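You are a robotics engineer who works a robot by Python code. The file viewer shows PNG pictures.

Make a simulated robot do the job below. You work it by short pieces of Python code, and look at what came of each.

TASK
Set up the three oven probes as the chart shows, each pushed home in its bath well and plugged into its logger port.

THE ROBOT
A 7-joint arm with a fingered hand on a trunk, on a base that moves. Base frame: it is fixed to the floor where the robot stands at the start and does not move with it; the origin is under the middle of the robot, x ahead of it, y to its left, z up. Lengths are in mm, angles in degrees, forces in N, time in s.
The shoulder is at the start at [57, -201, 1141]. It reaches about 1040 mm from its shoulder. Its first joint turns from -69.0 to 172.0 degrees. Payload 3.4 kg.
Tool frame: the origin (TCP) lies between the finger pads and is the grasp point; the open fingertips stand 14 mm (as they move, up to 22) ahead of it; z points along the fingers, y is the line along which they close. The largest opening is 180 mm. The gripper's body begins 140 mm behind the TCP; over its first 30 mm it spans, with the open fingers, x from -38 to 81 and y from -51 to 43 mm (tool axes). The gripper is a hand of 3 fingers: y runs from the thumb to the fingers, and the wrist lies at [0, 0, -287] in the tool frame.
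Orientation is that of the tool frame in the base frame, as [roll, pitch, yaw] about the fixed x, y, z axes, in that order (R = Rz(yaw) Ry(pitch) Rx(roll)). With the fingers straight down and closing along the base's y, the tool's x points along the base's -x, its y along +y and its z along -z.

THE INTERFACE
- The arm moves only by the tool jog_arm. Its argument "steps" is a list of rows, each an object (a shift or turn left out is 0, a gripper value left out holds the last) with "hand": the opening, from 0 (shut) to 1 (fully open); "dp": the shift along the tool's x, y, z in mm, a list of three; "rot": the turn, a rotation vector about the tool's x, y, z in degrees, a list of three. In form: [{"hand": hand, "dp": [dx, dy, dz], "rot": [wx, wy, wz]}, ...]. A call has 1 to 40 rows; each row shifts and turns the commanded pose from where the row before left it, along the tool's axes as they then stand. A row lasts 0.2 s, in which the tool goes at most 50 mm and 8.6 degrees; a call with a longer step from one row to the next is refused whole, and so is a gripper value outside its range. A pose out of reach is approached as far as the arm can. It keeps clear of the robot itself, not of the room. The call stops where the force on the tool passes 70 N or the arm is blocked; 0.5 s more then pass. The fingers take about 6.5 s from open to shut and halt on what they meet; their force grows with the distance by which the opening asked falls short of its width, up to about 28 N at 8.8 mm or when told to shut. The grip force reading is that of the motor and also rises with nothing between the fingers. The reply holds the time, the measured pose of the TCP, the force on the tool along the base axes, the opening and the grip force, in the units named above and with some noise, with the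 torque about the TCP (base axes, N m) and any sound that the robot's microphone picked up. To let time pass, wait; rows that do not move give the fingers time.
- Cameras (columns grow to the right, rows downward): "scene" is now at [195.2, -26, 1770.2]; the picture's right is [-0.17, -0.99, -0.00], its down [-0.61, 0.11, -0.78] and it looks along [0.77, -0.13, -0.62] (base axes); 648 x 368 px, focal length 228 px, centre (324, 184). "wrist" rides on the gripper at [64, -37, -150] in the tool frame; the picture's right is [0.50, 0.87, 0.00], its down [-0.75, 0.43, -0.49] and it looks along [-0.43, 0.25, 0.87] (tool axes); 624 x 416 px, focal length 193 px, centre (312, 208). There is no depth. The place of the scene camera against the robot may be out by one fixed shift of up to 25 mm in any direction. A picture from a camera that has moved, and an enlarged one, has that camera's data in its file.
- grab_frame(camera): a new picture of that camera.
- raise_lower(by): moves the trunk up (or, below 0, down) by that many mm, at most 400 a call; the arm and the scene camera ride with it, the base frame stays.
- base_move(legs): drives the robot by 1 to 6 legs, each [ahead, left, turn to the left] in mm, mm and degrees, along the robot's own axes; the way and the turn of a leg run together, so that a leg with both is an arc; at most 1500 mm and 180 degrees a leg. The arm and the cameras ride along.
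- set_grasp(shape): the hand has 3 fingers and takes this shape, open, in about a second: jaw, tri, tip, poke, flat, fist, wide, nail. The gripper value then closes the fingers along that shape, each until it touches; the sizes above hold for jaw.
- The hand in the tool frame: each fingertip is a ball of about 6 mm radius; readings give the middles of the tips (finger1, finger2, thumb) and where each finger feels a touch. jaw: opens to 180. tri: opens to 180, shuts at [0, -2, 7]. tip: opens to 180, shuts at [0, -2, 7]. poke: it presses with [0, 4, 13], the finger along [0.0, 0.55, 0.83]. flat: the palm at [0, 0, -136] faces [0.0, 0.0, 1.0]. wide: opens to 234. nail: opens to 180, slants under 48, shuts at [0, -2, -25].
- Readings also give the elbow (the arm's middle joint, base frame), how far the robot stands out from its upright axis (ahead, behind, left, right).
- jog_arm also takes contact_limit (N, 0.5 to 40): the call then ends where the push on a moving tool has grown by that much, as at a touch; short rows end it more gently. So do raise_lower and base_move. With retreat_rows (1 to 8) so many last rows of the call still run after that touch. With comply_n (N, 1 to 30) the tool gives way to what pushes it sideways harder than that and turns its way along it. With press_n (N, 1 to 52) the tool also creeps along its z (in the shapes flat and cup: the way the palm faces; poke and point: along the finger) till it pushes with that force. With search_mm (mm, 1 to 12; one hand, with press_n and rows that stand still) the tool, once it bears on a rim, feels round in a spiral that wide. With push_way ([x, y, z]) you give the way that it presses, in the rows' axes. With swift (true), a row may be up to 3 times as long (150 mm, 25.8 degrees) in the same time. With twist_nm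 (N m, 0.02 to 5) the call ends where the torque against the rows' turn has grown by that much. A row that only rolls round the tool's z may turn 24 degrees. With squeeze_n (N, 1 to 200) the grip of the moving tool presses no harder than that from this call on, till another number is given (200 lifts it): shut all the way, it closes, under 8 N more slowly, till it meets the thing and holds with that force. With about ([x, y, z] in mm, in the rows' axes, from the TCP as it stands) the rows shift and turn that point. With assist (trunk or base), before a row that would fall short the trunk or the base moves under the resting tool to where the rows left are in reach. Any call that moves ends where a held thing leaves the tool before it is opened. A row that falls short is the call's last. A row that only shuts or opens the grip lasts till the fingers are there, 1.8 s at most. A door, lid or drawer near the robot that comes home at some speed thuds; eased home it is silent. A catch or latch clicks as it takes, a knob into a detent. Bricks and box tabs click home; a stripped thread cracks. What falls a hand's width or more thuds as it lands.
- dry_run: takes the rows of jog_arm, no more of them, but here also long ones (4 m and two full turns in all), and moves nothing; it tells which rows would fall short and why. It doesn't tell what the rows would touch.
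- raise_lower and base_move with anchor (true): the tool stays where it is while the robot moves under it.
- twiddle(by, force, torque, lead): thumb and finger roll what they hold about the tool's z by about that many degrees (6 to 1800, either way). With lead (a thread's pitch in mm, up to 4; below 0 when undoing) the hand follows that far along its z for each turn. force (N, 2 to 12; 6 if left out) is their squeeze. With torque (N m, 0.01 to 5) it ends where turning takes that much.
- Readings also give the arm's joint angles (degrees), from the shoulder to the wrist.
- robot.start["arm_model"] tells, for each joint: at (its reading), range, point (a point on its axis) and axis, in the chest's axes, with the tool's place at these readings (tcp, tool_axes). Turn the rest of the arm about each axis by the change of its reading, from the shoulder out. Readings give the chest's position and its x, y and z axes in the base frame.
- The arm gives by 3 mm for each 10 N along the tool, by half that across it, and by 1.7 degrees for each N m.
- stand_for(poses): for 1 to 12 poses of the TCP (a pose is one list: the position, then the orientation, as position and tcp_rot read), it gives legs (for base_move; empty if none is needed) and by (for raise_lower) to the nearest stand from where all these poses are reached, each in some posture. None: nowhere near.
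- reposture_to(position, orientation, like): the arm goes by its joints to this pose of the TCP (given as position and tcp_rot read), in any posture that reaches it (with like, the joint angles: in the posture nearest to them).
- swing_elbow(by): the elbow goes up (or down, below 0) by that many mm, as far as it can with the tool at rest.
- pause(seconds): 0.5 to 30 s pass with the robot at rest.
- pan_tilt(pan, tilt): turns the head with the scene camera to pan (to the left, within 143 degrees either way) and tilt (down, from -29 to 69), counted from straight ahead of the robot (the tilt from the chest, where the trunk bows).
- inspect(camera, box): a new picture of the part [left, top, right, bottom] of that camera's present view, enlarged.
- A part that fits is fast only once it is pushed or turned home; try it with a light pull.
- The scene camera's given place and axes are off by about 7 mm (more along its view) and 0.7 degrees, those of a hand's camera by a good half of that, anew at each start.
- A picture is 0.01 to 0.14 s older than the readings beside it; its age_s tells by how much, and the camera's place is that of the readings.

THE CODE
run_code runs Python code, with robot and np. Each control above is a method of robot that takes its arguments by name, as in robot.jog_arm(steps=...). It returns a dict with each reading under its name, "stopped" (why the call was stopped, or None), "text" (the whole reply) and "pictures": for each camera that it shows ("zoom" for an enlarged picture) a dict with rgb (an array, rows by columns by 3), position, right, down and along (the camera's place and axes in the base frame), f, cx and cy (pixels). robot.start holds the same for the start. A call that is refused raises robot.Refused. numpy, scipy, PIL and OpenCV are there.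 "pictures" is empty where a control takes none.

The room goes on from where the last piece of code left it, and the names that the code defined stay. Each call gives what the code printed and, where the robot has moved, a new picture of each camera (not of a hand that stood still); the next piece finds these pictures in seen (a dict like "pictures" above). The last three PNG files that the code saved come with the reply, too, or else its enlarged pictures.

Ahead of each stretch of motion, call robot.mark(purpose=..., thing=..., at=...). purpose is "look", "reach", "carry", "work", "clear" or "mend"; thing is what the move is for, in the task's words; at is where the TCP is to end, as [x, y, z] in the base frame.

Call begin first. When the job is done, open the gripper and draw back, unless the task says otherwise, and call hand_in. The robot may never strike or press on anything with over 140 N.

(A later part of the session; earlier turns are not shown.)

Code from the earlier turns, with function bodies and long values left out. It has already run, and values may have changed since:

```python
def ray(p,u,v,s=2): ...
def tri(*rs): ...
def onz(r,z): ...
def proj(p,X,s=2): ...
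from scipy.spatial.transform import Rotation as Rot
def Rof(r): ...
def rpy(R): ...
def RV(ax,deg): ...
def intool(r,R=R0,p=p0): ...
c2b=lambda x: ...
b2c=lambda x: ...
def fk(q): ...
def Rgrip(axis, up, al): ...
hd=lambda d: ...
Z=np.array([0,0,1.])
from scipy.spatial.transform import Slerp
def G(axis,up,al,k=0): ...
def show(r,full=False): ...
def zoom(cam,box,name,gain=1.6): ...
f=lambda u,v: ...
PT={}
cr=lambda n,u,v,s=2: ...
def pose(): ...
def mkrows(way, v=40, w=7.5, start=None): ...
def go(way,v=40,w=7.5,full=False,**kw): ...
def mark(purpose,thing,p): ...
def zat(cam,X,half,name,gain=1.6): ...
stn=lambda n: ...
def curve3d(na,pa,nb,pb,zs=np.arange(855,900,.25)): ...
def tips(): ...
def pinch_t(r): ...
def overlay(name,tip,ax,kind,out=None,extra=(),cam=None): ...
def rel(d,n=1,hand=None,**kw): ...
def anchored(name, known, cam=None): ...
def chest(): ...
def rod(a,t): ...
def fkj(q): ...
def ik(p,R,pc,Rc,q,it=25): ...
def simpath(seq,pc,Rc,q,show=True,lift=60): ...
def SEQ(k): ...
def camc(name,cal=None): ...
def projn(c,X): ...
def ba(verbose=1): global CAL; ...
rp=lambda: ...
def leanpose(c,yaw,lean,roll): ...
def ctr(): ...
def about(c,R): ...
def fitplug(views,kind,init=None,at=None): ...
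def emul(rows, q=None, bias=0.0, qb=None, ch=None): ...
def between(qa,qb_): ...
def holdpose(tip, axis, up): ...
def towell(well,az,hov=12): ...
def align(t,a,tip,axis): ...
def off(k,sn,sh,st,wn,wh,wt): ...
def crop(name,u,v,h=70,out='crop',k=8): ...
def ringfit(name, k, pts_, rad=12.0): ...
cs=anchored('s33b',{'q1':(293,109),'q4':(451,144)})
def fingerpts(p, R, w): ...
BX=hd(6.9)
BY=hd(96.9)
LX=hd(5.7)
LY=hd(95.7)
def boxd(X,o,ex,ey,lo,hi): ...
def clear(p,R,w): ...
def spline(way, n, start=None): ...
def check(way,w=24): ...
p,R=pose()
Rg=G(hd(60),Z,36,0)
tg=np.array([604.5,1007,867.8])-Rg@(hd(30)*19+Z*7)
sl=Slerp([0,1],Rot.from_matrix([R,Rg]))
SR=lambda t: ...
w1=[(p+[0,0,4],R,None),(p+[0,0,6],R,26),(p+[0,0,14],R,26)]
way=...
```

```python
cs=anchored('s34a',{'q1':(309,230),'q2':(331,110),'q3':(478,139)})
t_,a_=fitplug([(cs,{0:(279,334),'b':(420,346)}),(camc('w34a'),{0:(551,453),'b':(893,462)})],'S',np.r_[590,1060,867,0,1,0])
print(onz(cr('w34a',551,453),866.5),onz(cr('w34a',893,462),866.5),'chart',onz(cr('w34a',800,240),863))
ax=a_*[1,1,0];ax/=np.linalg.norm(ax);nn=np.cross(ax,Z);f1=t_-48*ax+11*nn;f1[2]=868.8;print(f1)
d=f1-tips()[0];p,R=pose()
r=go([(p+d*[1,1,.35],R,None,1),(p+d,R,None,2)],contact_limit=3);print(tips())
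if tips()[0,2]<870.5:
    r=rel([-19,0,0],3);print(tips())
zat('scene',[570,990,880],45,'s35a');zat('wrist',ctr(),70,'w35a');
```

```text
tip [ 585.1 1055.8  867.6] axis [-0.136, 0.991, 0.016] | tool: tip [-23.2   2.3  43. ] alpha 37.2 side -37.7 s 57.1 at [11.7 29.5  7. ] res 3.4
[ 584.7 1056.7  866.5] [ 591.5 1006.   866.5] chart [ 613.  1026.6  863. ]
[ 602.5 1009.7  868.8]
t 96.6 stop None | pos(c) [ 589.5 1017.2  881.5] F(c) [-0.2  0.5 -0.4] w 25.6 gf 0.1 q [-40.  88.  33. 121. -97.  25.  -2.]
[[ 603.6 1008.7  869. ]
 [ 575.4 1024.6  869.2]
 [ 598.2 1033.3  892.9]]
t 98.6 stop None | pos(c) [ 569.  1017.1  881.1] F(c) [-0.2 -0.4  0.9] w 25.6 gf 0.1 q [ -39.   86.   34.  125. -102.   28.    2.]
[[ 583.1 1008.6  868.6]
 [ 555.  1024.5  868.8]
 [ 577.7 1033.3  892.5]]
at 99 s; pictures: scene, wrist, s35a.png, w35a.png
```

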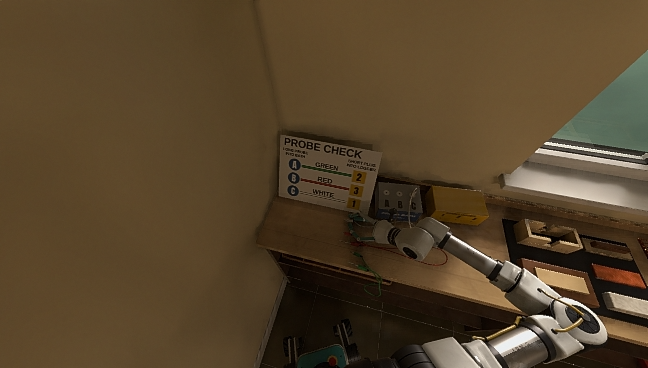

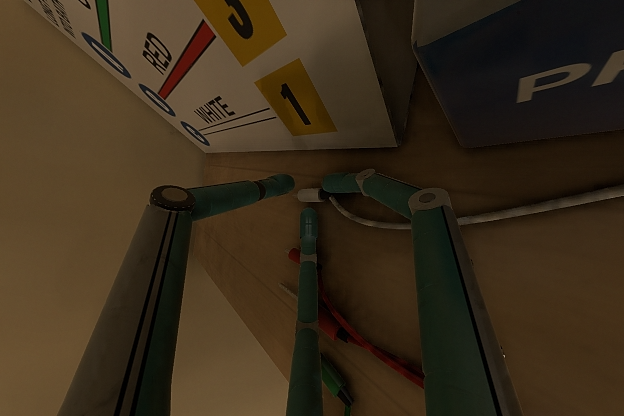

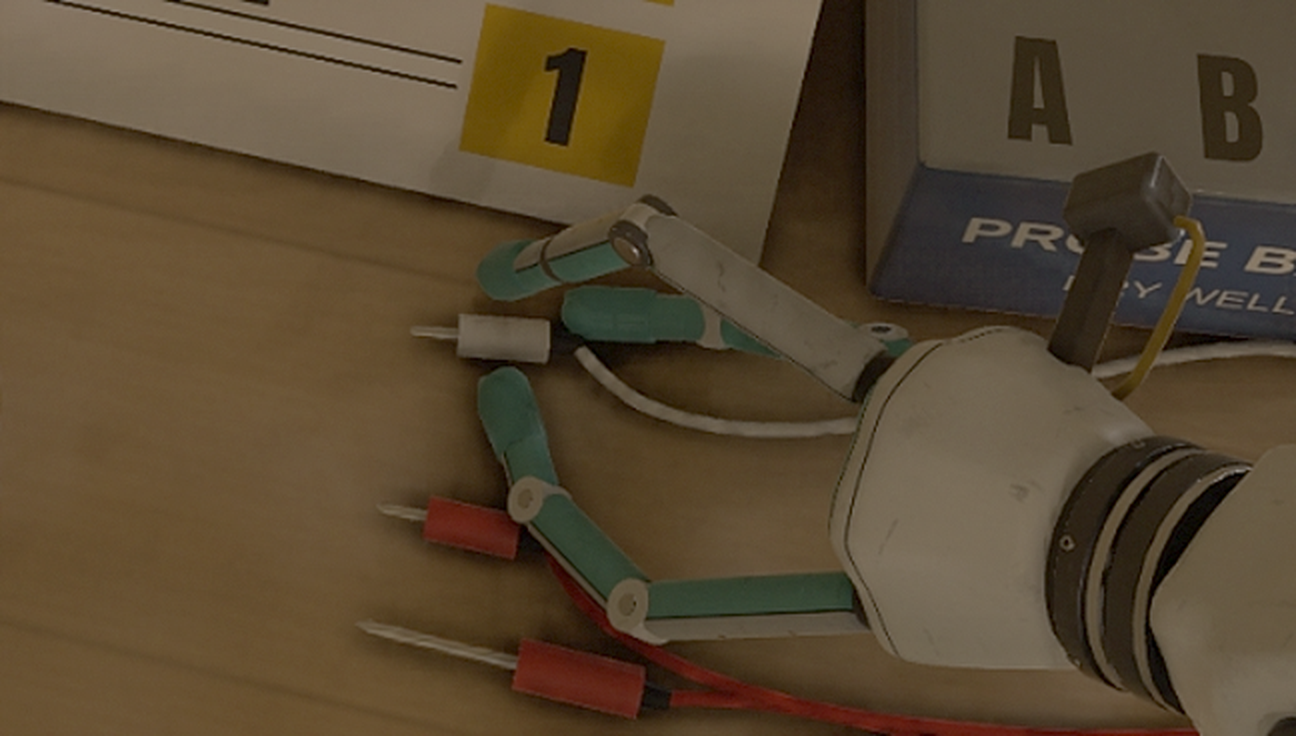

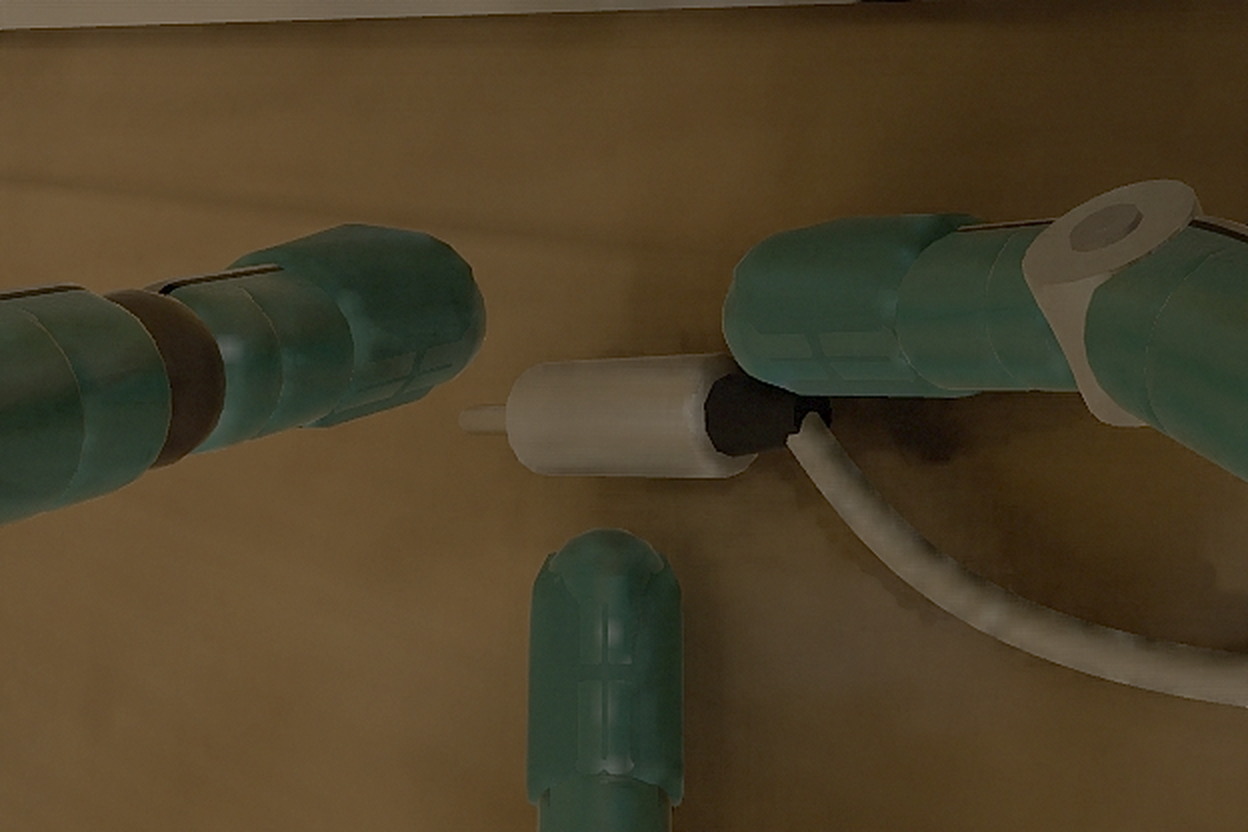

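```python
mark('carry','white plug',[552,968,880])
r=rel([3,3,-3.5],1,hand=0,still=3,squeeze_n=1.5,full=True);print(tips())
zat('wrist',ctr(),70,'w36a');zat('scene',[570,990,880],45,'s36a');
```

```text
clock: 100.2
position: [1168.0, -30.4, 877.9]
tcp_rot: [-126.1, 0.1, -92.1]
contact_force: [0.2, 0.2, 0.1]
mean force: [-0.09, -0.11, 0.3]
torque: [0.0, -0.02, 0.04]
grip_width: 4.2
grip_force: 1.4
shape: jaw
fingertips: [[9.0, 4.0, 7.5], [-12.8, 7.2, 6.5], [-0.2, -4.1, 7.0]]
touch: [[4.3, 4.9, 8.8], [-8.2, 6.0, 10.3], [0.1, 0.8, 9.5]]
joint angles: [-39.1, 87.1, 32.9, 124.2, -102.3, 26.2, 3.2]
elbow: [590.8, -43.0, 1118.9]
joints allow a turn about the tool's z of: [170.0, -170.0]
trunk travel left (down, up): [-249.0, 293.0]
robot x, y, heading: [853.3, 484.4, -34.0]
stands out: [565.0, 283.0, 269.0, 666.0]
chest position: [886.2, 455.0, 1144.1]
chest axes: [[0.8244, -0.5516, -0.1266], [0.5567, 0.8307, 0.0058], [0.102, -0.0752, 0.9919]]
head pan, tilt: [-13.9, 54.9]
[[ 581.3 1017.7  870.2]
 [ 561.  1026.3  868.3]
 [ 575.5 1026.1  877.1]]
at 100 s; pictures: scene, wrist, w36a.png, s36a.png
```

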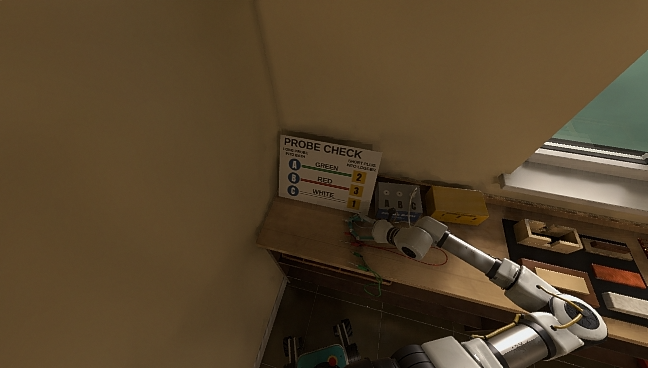

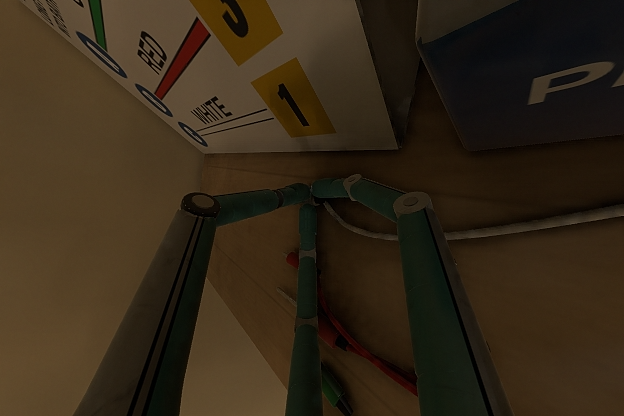

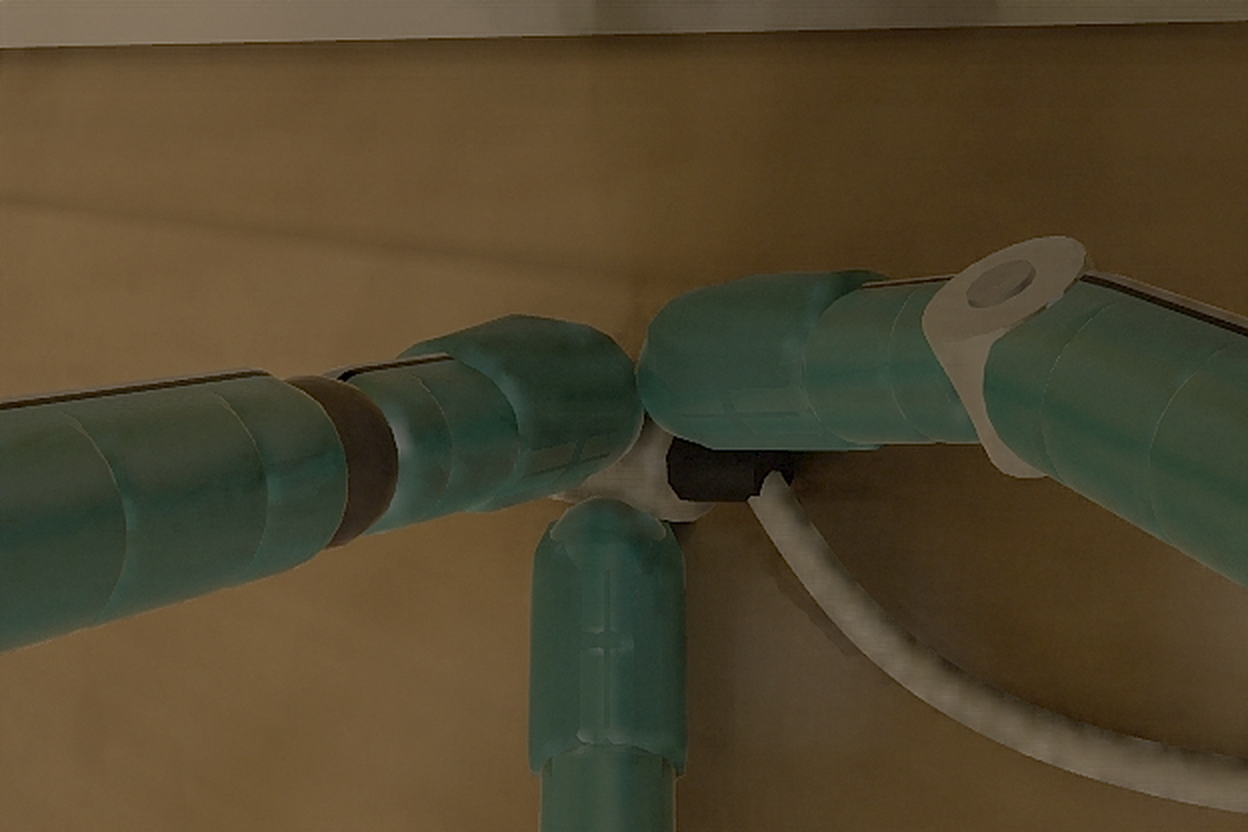

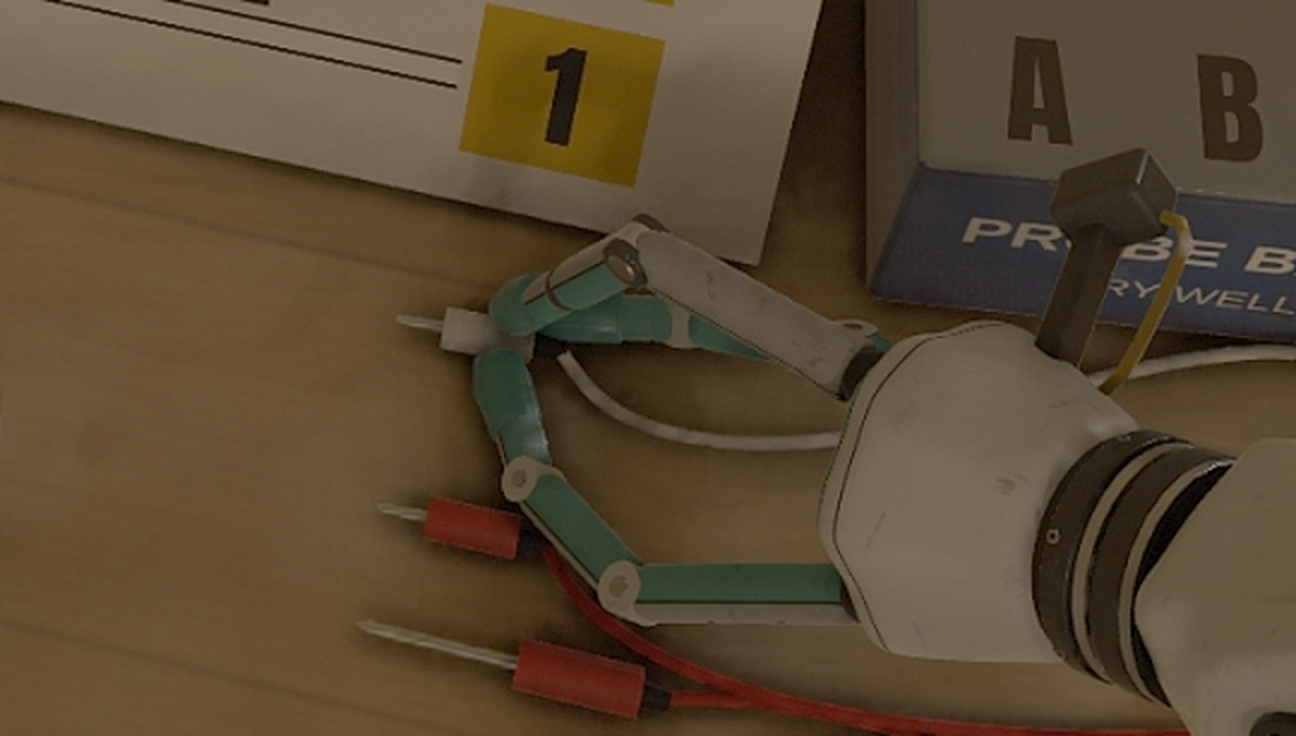

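```python
p,R=pose();R1=RV(Z,-14)@R
way=[(about(ctr()+[-4,-35,0],R1),R1,None,4)]
if check(way,8):
    r=go(way,full=True);print(tips())
zat('wrist',ctr(),70,'w37a');zat('scene',[570,990,880],45,'s37a');
```

```text
4 rows {'chart': 27.7, 'bath': 37.0, 'logger': 179.8, 'top': 1.7} (array([ -35.,   78.,   35.,  135., -126.,   41.,   31.]), 191, array([ 282.,  487., 1079.]), np.float64(0.0)) every row is in reach
clock: 101.7
position: [1138.8, -40.4, 878.1]
tcp_rot: [-126.1, 0.1, -106.0]
contact_force: [0.5, 0.9, 0.3]
torque: [0.01, -0.03, 0.03]
grip_width: 4.5
grip_force: 1.0
shape: jaw
fingertips: [[8.1, 3.6, 7.4], [-11.5, 6.4, 6.2], [-0.2, -4.1, 7.0]]
touch: [-, [-7.1, 5.8, 10.9], -]
joint angles: [-37.6, 80.1, 37.3, 134.5, -126.2, 40.1, 32.1]
elbow: [564.6, -23.2, 1087.6]
joints allow a turn about the tool's z of: [230.0, -210.0]
trunk travel left (down, up): [-249.0, 293.0]
robot x, y, heading: [853.3, 484.4, -34.0]
stands out: [544.0, 283.0, 269.0, 668.0]
chest position: [886.1, 455.3, 1143.9]
chest axes: [[0.8244, -0.5517, -0.1265], [0.5567, 0.8307, 0.0056], [0.1021, -0.075, 0.9919]]
head pan, tilt: [-13.9, 54.9]
[[575.4 985.7 870.8]
 [559.4 997.4 869.3]
 [572.3 994.5 877.3]]
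at 102 s; pictures: scene, wrist, w37a.png, s37a.png
```

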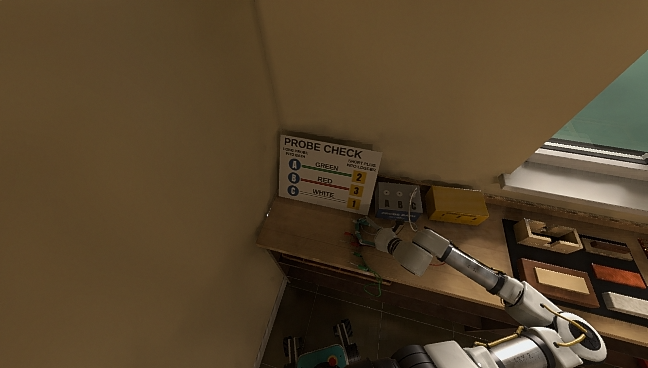

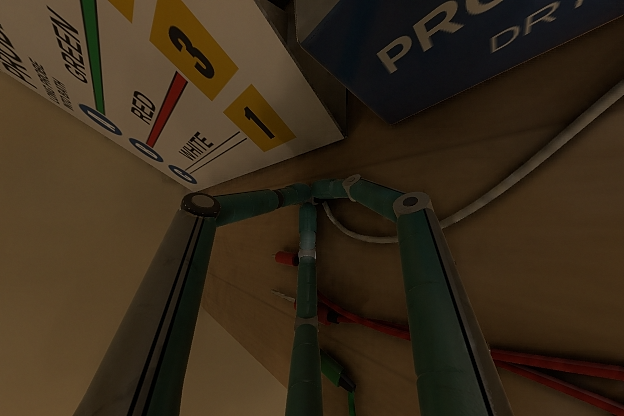

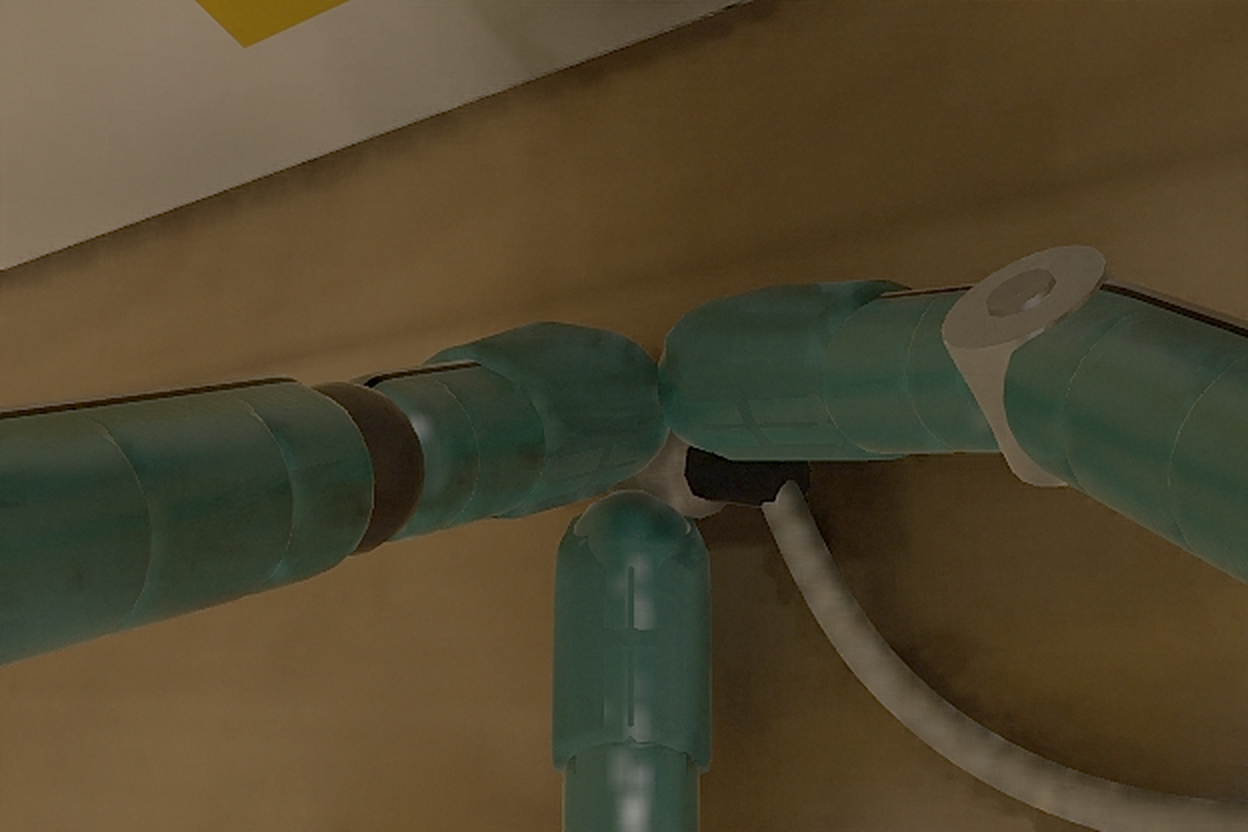

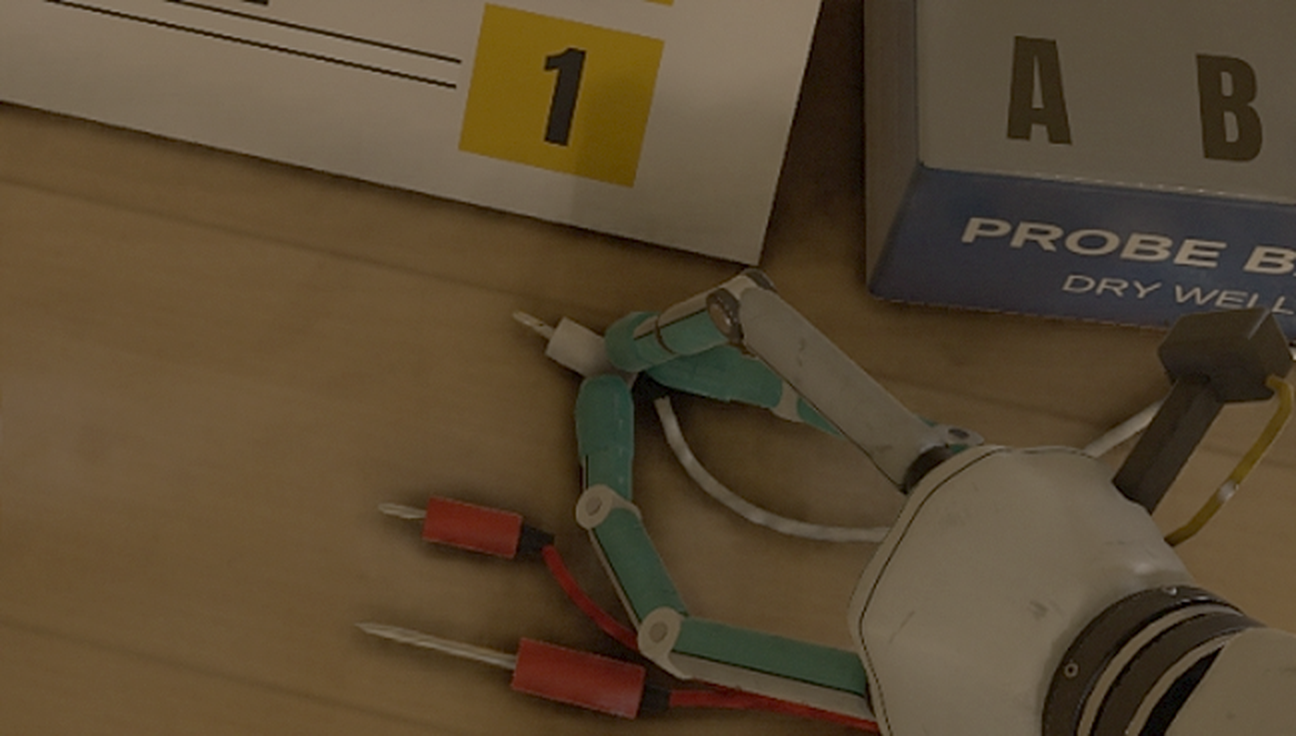

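```python
cs=anchored('s37a',{'q1':(458,149),'q4':(633,187),'q3':(665,41)})
t_=onz(ray(cs,513,315),866.8);b_=onz(ray(cs,665,397),866.8);print(t_,b_,onz(cr('w37a',794,481),866.8))
sh=(onz(cr('w37a',794,481),866.8)-b_);t_+=sh;b_+=sh
ax=t_-b_;ax/=np.linalg.norm(ax);nn=np.cross(ax,Z);gp=t_-31*ax;print(np.degrees(np.arctan2(ax[1],ax[0])))
def grasp_pose(gp,ax,z=869,al=36,w=22):
    R=G(ax,Z,al,0);return np.r_[gp[:2],z]-R@[0,(w/2+6)/2,7],R
p,R=pose();tg,Rg=grasp_pose(gp,ax,869.5,35,24)
way=[(p+[0,0,2.5],R,24),(tg,Rg,24,4)]
mark('reach','white plug',tg)
if check(way,24):
    r=go(way,full=True);print(rp())
zat('wrist',ctr(),70,'w38a');zat('scene',[570,990,880],45,'s38a');
```

```text
[ 581.2 1028.7  866.8] [566.1 981.8 866.8] [564.  977.7 866.8]
72.1617309747688
5 rows {'chart': 16.6, 'bath': 6.9, 'logger': 128.0, 'top': 1.2} (array([-43.,  81.,  34., 117., -66.,  30., -46.]), 191, array([ 287.,  487., 1094.]), np.float64(0.0)) every row is in reach
clock: 103.5
position: [1145.5, -39.7, 880.1]
tcp_rot: [-125.0, -0.1, -79.8]
contact_force: [0.3, -0.3, -0.2]
torque: [-0.02, 0.01, 0.01]
grip_width: 25.2
grip_force: 0.0
shape: jaw
fingertips: [[14.9, 9.2, 6.8], [-16.0, 9.5, 7.6], [-0.8, -17.8, 7.0]]
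joint angles: [-42.0, 80.7, 32.9, 116.9, -66.8, 30.3, -45.7]
elbow: [562.7, -23.9, 1093.2]
joints allow a turn about the tool's z of: [220.0, -130.0]
trunk travel left (down, up): [-249.0, 293.0]
robot x, y, heading: [853.3, 484.4, -34.0]
stands out: [555.0, 283.0, 269.0, 663.0]
chest position: [886.0, 454.8, 1143.9]
chest axes: [[0.8244, -0.5517, -0.1267], [0.5568, 0.8306, 0.006], [0.1019, -0.0755, 0.9919]]
head pan, tilt: [-13.9, 54.9]
[[  0.   14.8 868.7]
 [  0.4 -16.1 867.9]
 [ 15.6  -1.  890.7]]
at 103 s; pictures: scene, wrist, w38a.png, s38a.png
```

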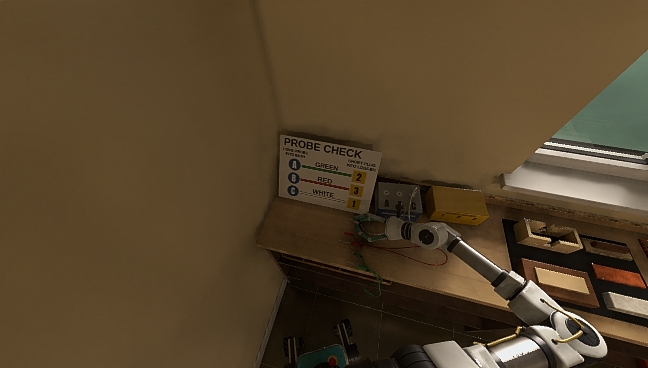

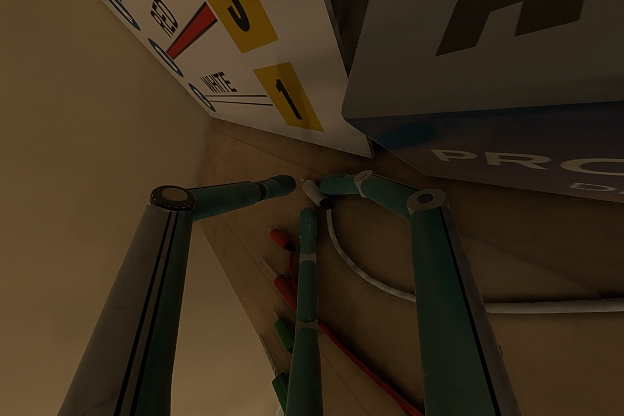

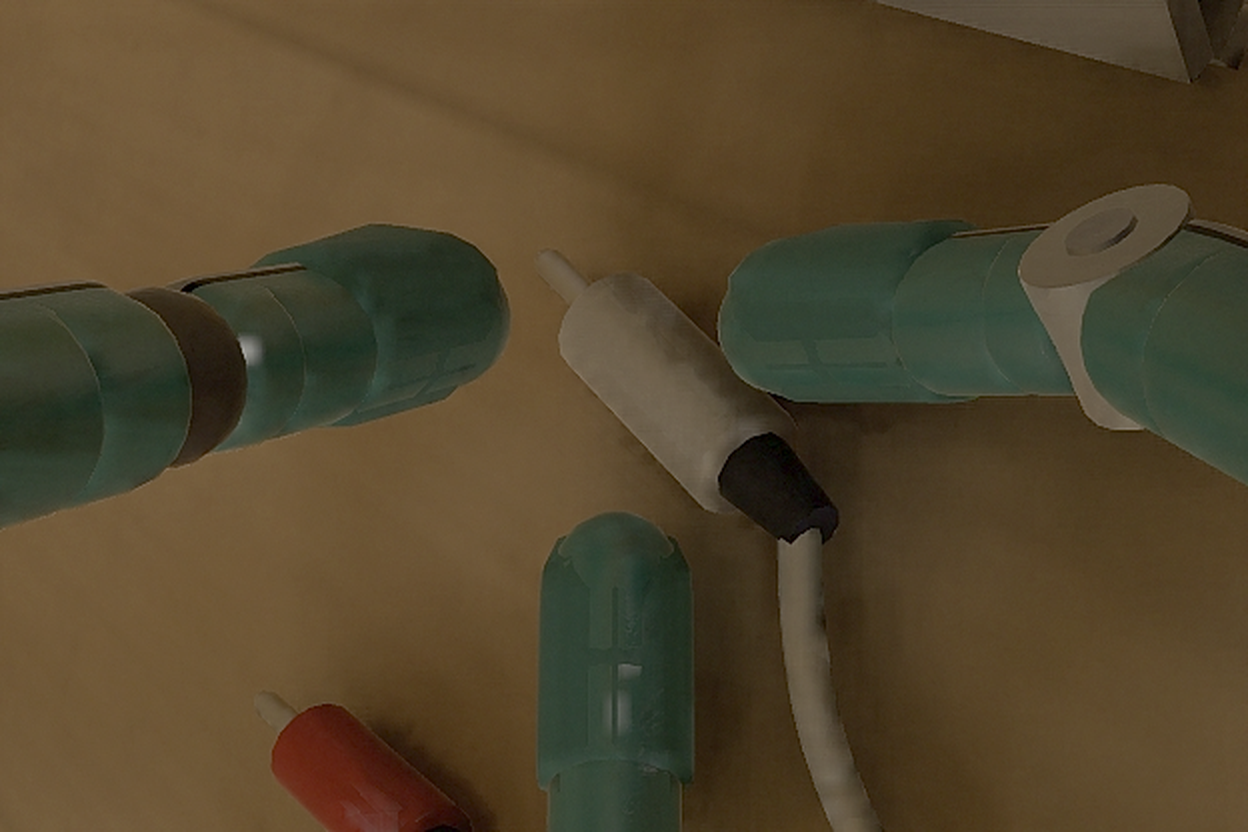

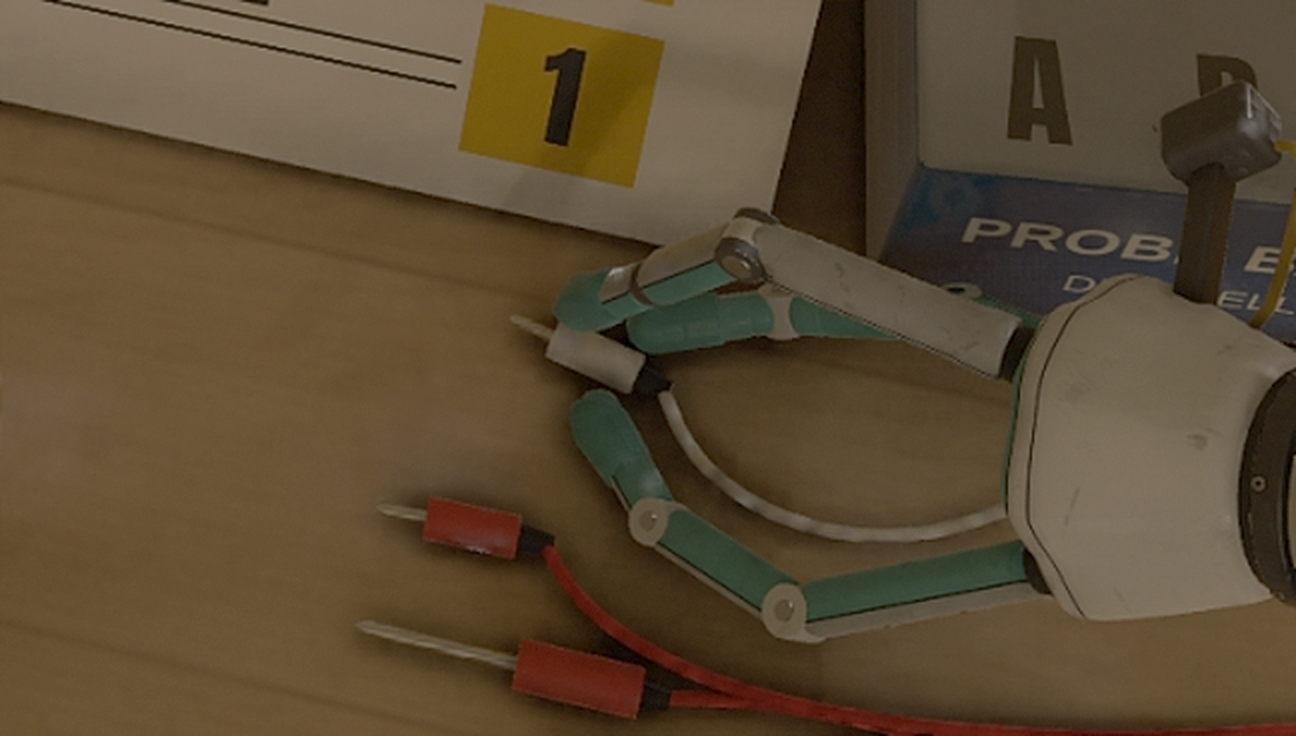

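```python
def lying(wn,wt,wb,z,s):
    global t_,b_,ax,nn,gp
    t_=onz(cr(wn,*wt),z);b_=onz(cr(wn,*wb),z);L=np.linalg.norm(t_-b_);ax=(t_-b_)/L;nn=np.cross(ax,Z);Ln=87 if L>70 else 50;gp=b_+(Ln-s)*ax*L/Ln
    print('tip',t_,'boot',b_,'len',round(L,1),'heading',np.degrees(np.arctan2(ax[1],ax[0])).round(1));print(rp())
lying('w38a',(541,253),(812,524),866.8,30)
cs=anchored('s38a',{'q1':(458,149),'q4':(633,187),'q3':(665,41)});v=onz(ray(cs,510,318),866.8)-onz(ray(cs,668,387),866.8);print(np.degrees(np.arctan2(v[1],v[0])))
tg,Rg=grasp_pose(gp,ax,868,35,19);print(clear(tg,Rg,19))
```

```text
tip [ 580.3 1030.6  866.8] boot [568.4 981.8 866.8] len 50.2 heading 76.3
[[ -7.9  12.7 868.7]
 [ -5.4 -18.  867.9]
 [  8.7  -1.9 890.7]]
77.44932886308172
{'chart': np.float64(11.4), 'bath': np.float64(-1.6), 'logger': np.float64(111.3), 'top': np.float64(0.0)}
at 103 s; pictures: none, as the robot has not moved
```

```python
tg,Rg=grasp_pose(gp-3*nn,hd(75),868,35,20);print(clear(tg,Rg,20))
r=go([(tg+[0,0,.7],Rg,20,2),(tg+[0,0,-4],Rg,20),(tg+[0,0,-9],Rg,20),(tg+[0,0,-12],Rg,0),(tg+[0,0,-12],Rg,0)],squeeze_n=1.5,full=True);print(rp(),ctr())
zat('wrist',ctr(),70,'w39a');zat('scene',[570,990,880],45,'s39a');
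```

```text
{'chart': np.float64(14.2), 'bath': np.float64(2.8), 'logger': np.float64(118.4), 'top': np.float64(0.0)}
clock: 105.2
position: [1149.8, -38.7, 871.9]
tcp_rot: [-124.6, 0.0, -77.5]
contact_force: [-2.2, -0.6, 8.5]
torque: [0.01, -0.01, 0.01]
grip_width: 9.7
grip_force: 1.5
shape: jaw
fingertips: [[10.4, 0.9, 7.2], [-11.0, 1.3, 7.1], [0.5, -11.8, 6.6]]
touch: [[13.9, 7.3, 6.9], [-14.1, 5.5, 6.2], [-0.2, -7.2, 10.0]]
joint angles: [-40.0, 83.0, 27.5, 115.1, -59.6, 28.3, -54.2]
elbow: [572.4, -35.7, 1096.6]
joints allow a turn about the tool's z of: [230.0, -130.0]
trunk travel left (down, up): [-249.0, 293.0]
robot x, y, heading: [853.3, 484.4, -34.0]
stands out: [556.0, 283.0, 269.0, 663.0]
chest position: [883.9, 455.6, 1143.1]
chest axes: [[0.8245, -0.5518, -0.1255], [0.5568, 0.8307, 0.0057], [0.1011, -0.0746, 0.9921]]
head pan, tilt: [-13.9, 54.9]
[[  2.3   8.5 867.1]
 [  2.6 -12.9 866.8]
 [  9.3  -1.2 877.9]] [ 572.  1004.6  867.9]
at 105 s; pictures: scene, wrist, w39a.png, s39a.png
```

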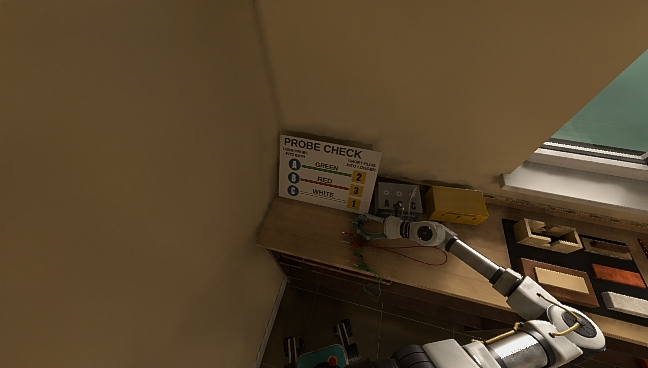

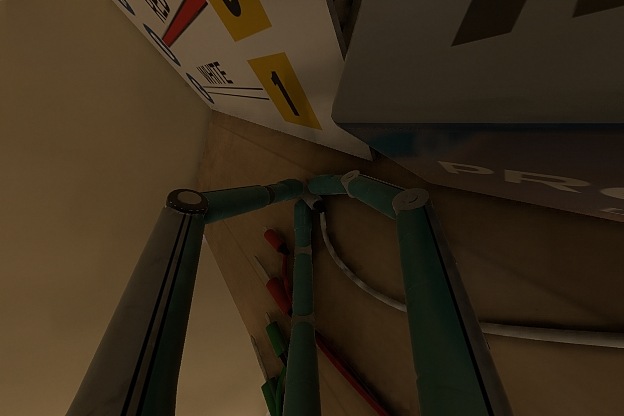

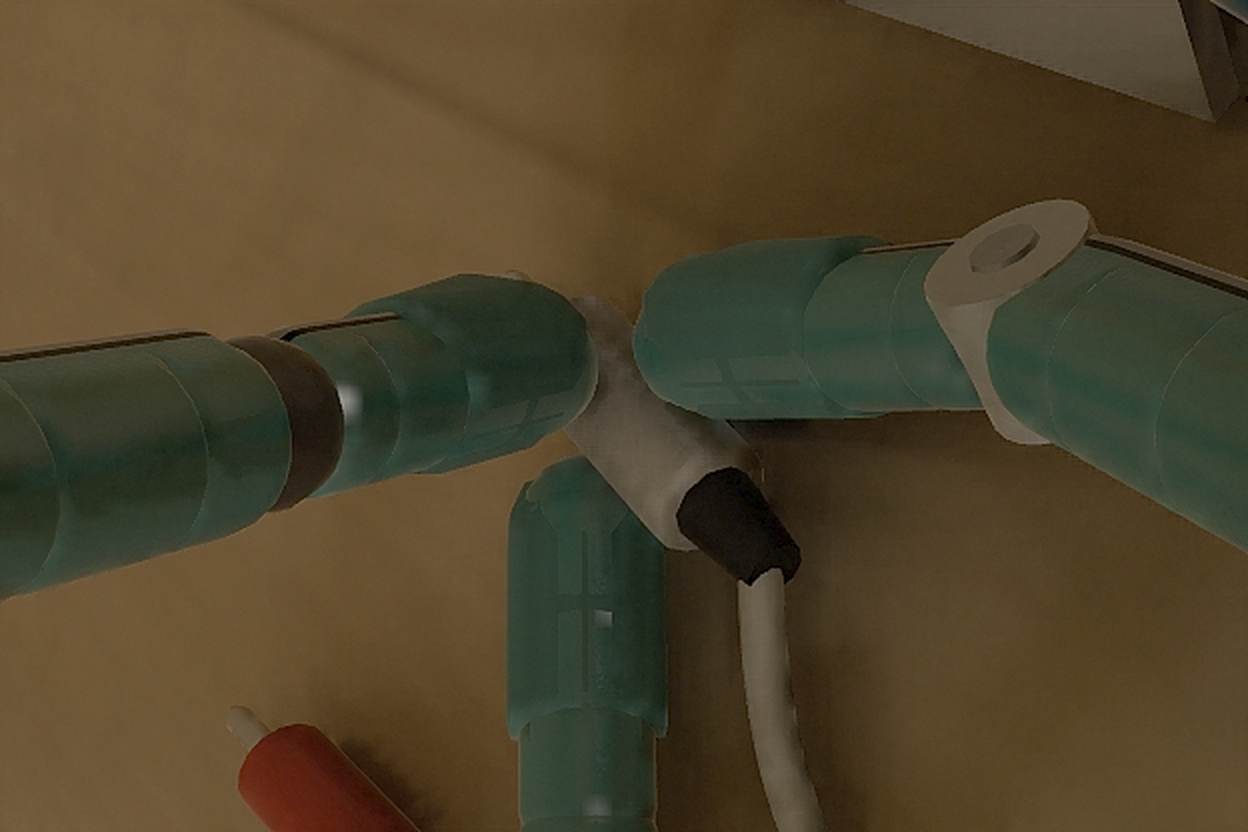

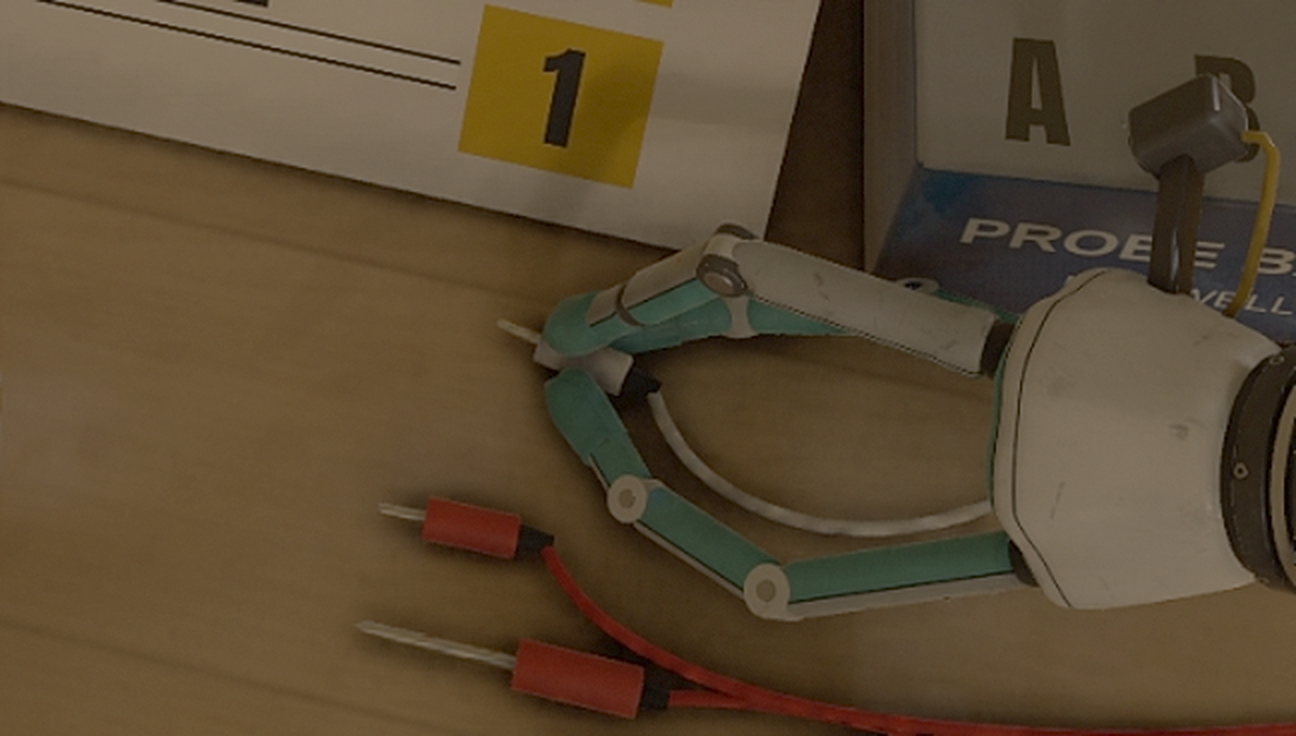

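```python
mark('carry','white plug',PT['1']-20*LX)
r=rel([-6,-6,30],3,full=True);print(rp(),ctr())
zat('wrist',ctr(),60,'w40a');zat('scene',[570,990,880],45,'s40a');
```

```text
clock: 106.4
position: [1142.3, -35.4, 897.7]
tcp_rot: [-124.9, 0.2, -77.6]
contact_force: [0.2, -0.1, 0.2]
torque: [0.01, -0.02, 0.0]
grip_width: 9.8
grip_force: 1.6
shape: jaw
fingertips: [[10.4, 4.4, 8.0], [-11.3, 4.9, 7.0], [-0.1, -10.0, 7.3]]
touch: [[6.0, 6.1, 8.1], [-5.6, 4.0, 7.7], -]
joint angles: [-44.0, 80.8, 37.2, 116.8, -63.5, 33.6, -48.4]
elbow: [562.4, -26.6, 1094.6]
joints allow a turn about the tool's z of: [220.0, -130.0]
trunk travel left (down, up): [-249.0, 294.0]
robot x, y, heading: [853.3, 484.4, -34.0]
stands out: [548.0, 283.0, 269.0, 663.0]
chest position: [884.0, 455.0, 1142.7]
chest axes: [[0.8244, -0.5516, -0.127], [0.5567, 0.8307, 0.006], [0.1022, -0.0756, 0.9919]]
head pan, tilt: [-13.9, 54.9]
stopped in row 3: the held thing left the tool; the commanded pose is now the measured one
[[ -5.5   3.4 889.5]
 [ -6.  -18.3 889.7]
 [  2.4  -6.9 901.7]] [565.6 999.5 893.7]
at 108 s; pictures: scene, wrist, w40a.png, s40a.png
```

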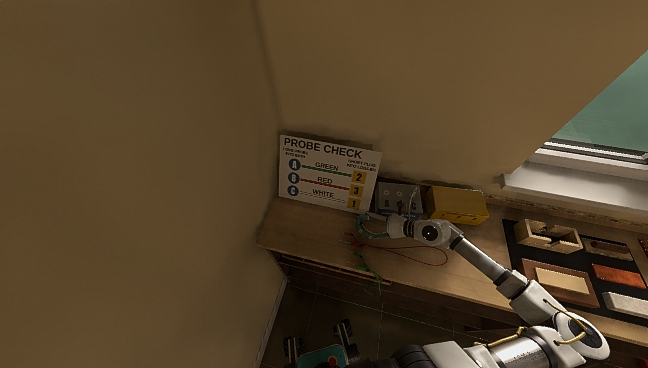

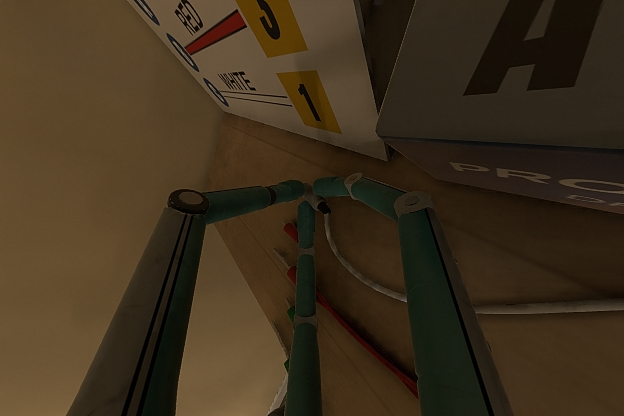

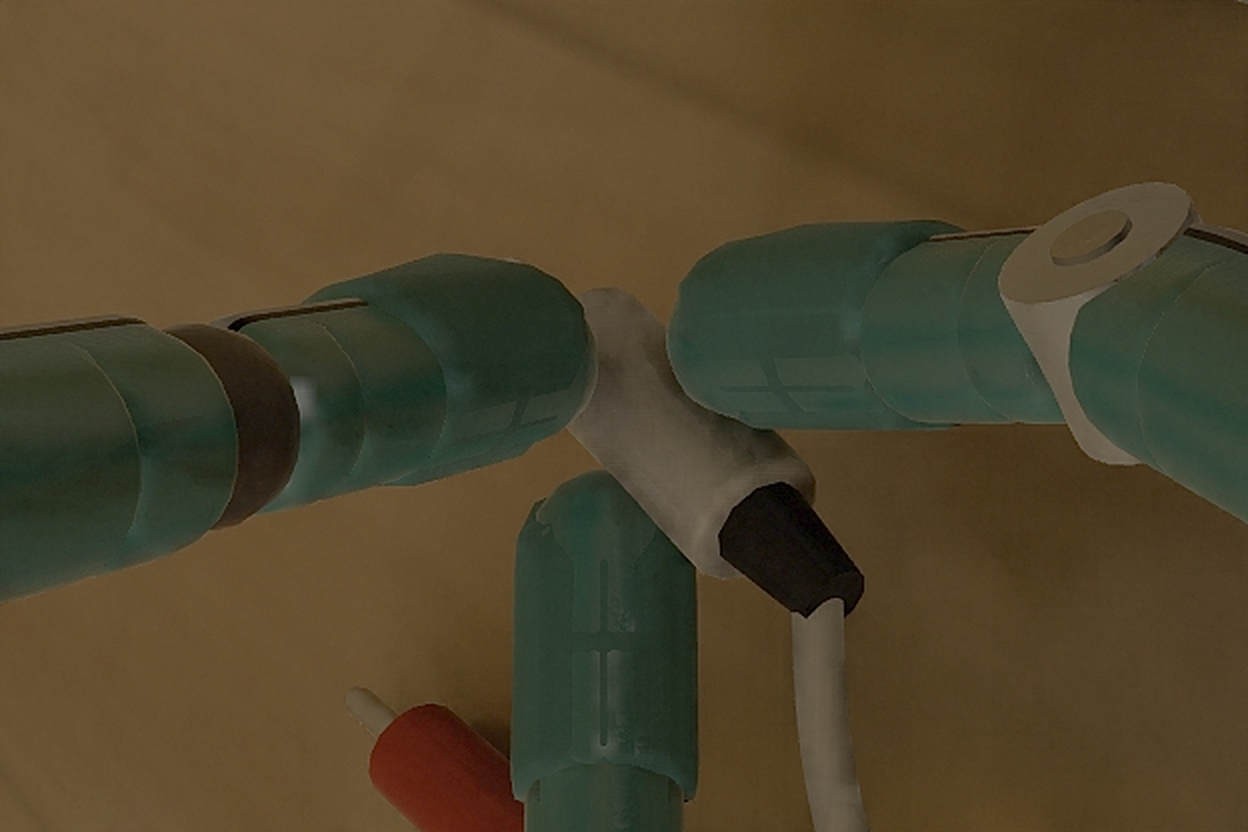

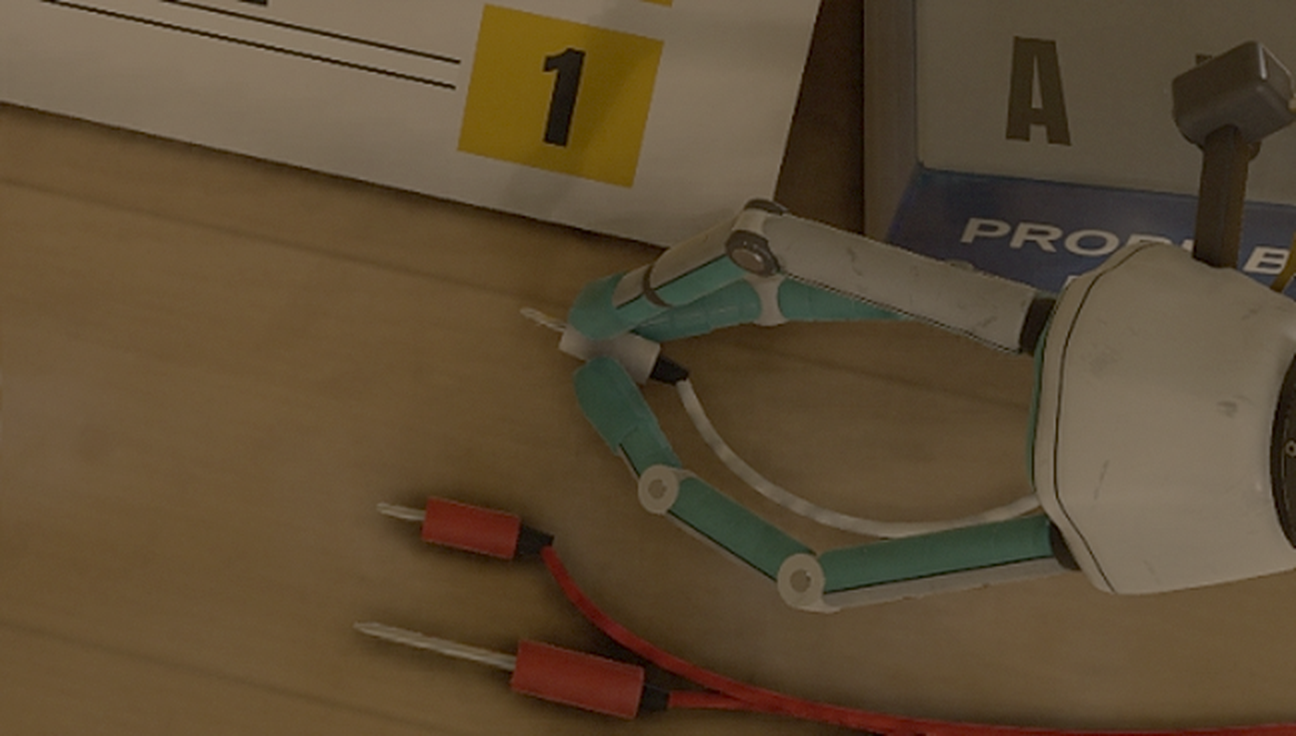

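```python
cs=anchored('s40a',{'q1':(457,150),'q4':(632,188),'q3':(664,42)})
t_,a_=fitplug([(cs,{0:(520,312),'b':(687,378)}),(camc('w40a'),{0:(503,268),'b':(832,594)})],'S')
overlay('w40a',t_,a_,'S')
def toport(k,gap=14,zc=935,xc=535):
    p,R=pose();pe,Re=holdpose(PT[k]-gap*LX,LX,Z);sl=Slerp([0,1],Rot.from_matrix([R,Re]));SR=lambda t:sl(t).as_matrix()
    Y=lambda t:p[1]+(pe[1]-p[1])*t
    return spline([([(p[0]+2*xc)/3,Y(.25),zc-8],SR(.22),None),([xc,Y(.6),zc],SR(.55),None),([xc+25,Y(.92),zc-12],SR(.9),None),(pe,Re,None)],None)
way=toport('1');check(way,10)
```

```text
tip [ 570.4 1025.8  889.5] axis [0.175, 0.984, 0.004] | tool: tip [ -2.4 -11.8  31.2] alpha 35.1 side -5.3 s 29.7 at [0.4 5.2 7. ] res 2.6
15 rows {'chart': 49.0, 'bath': 25.5, 'logger': 26.3, 'top': 21.8} (array([ -46.,   45.,   67.,  136., -136.,   63.,   30.]), 202, array([ 84., 481., 979.]), np.float64(0.0)) every row is in reach
at 110 s; pictures: scene, wrist, w40a_o.png
```

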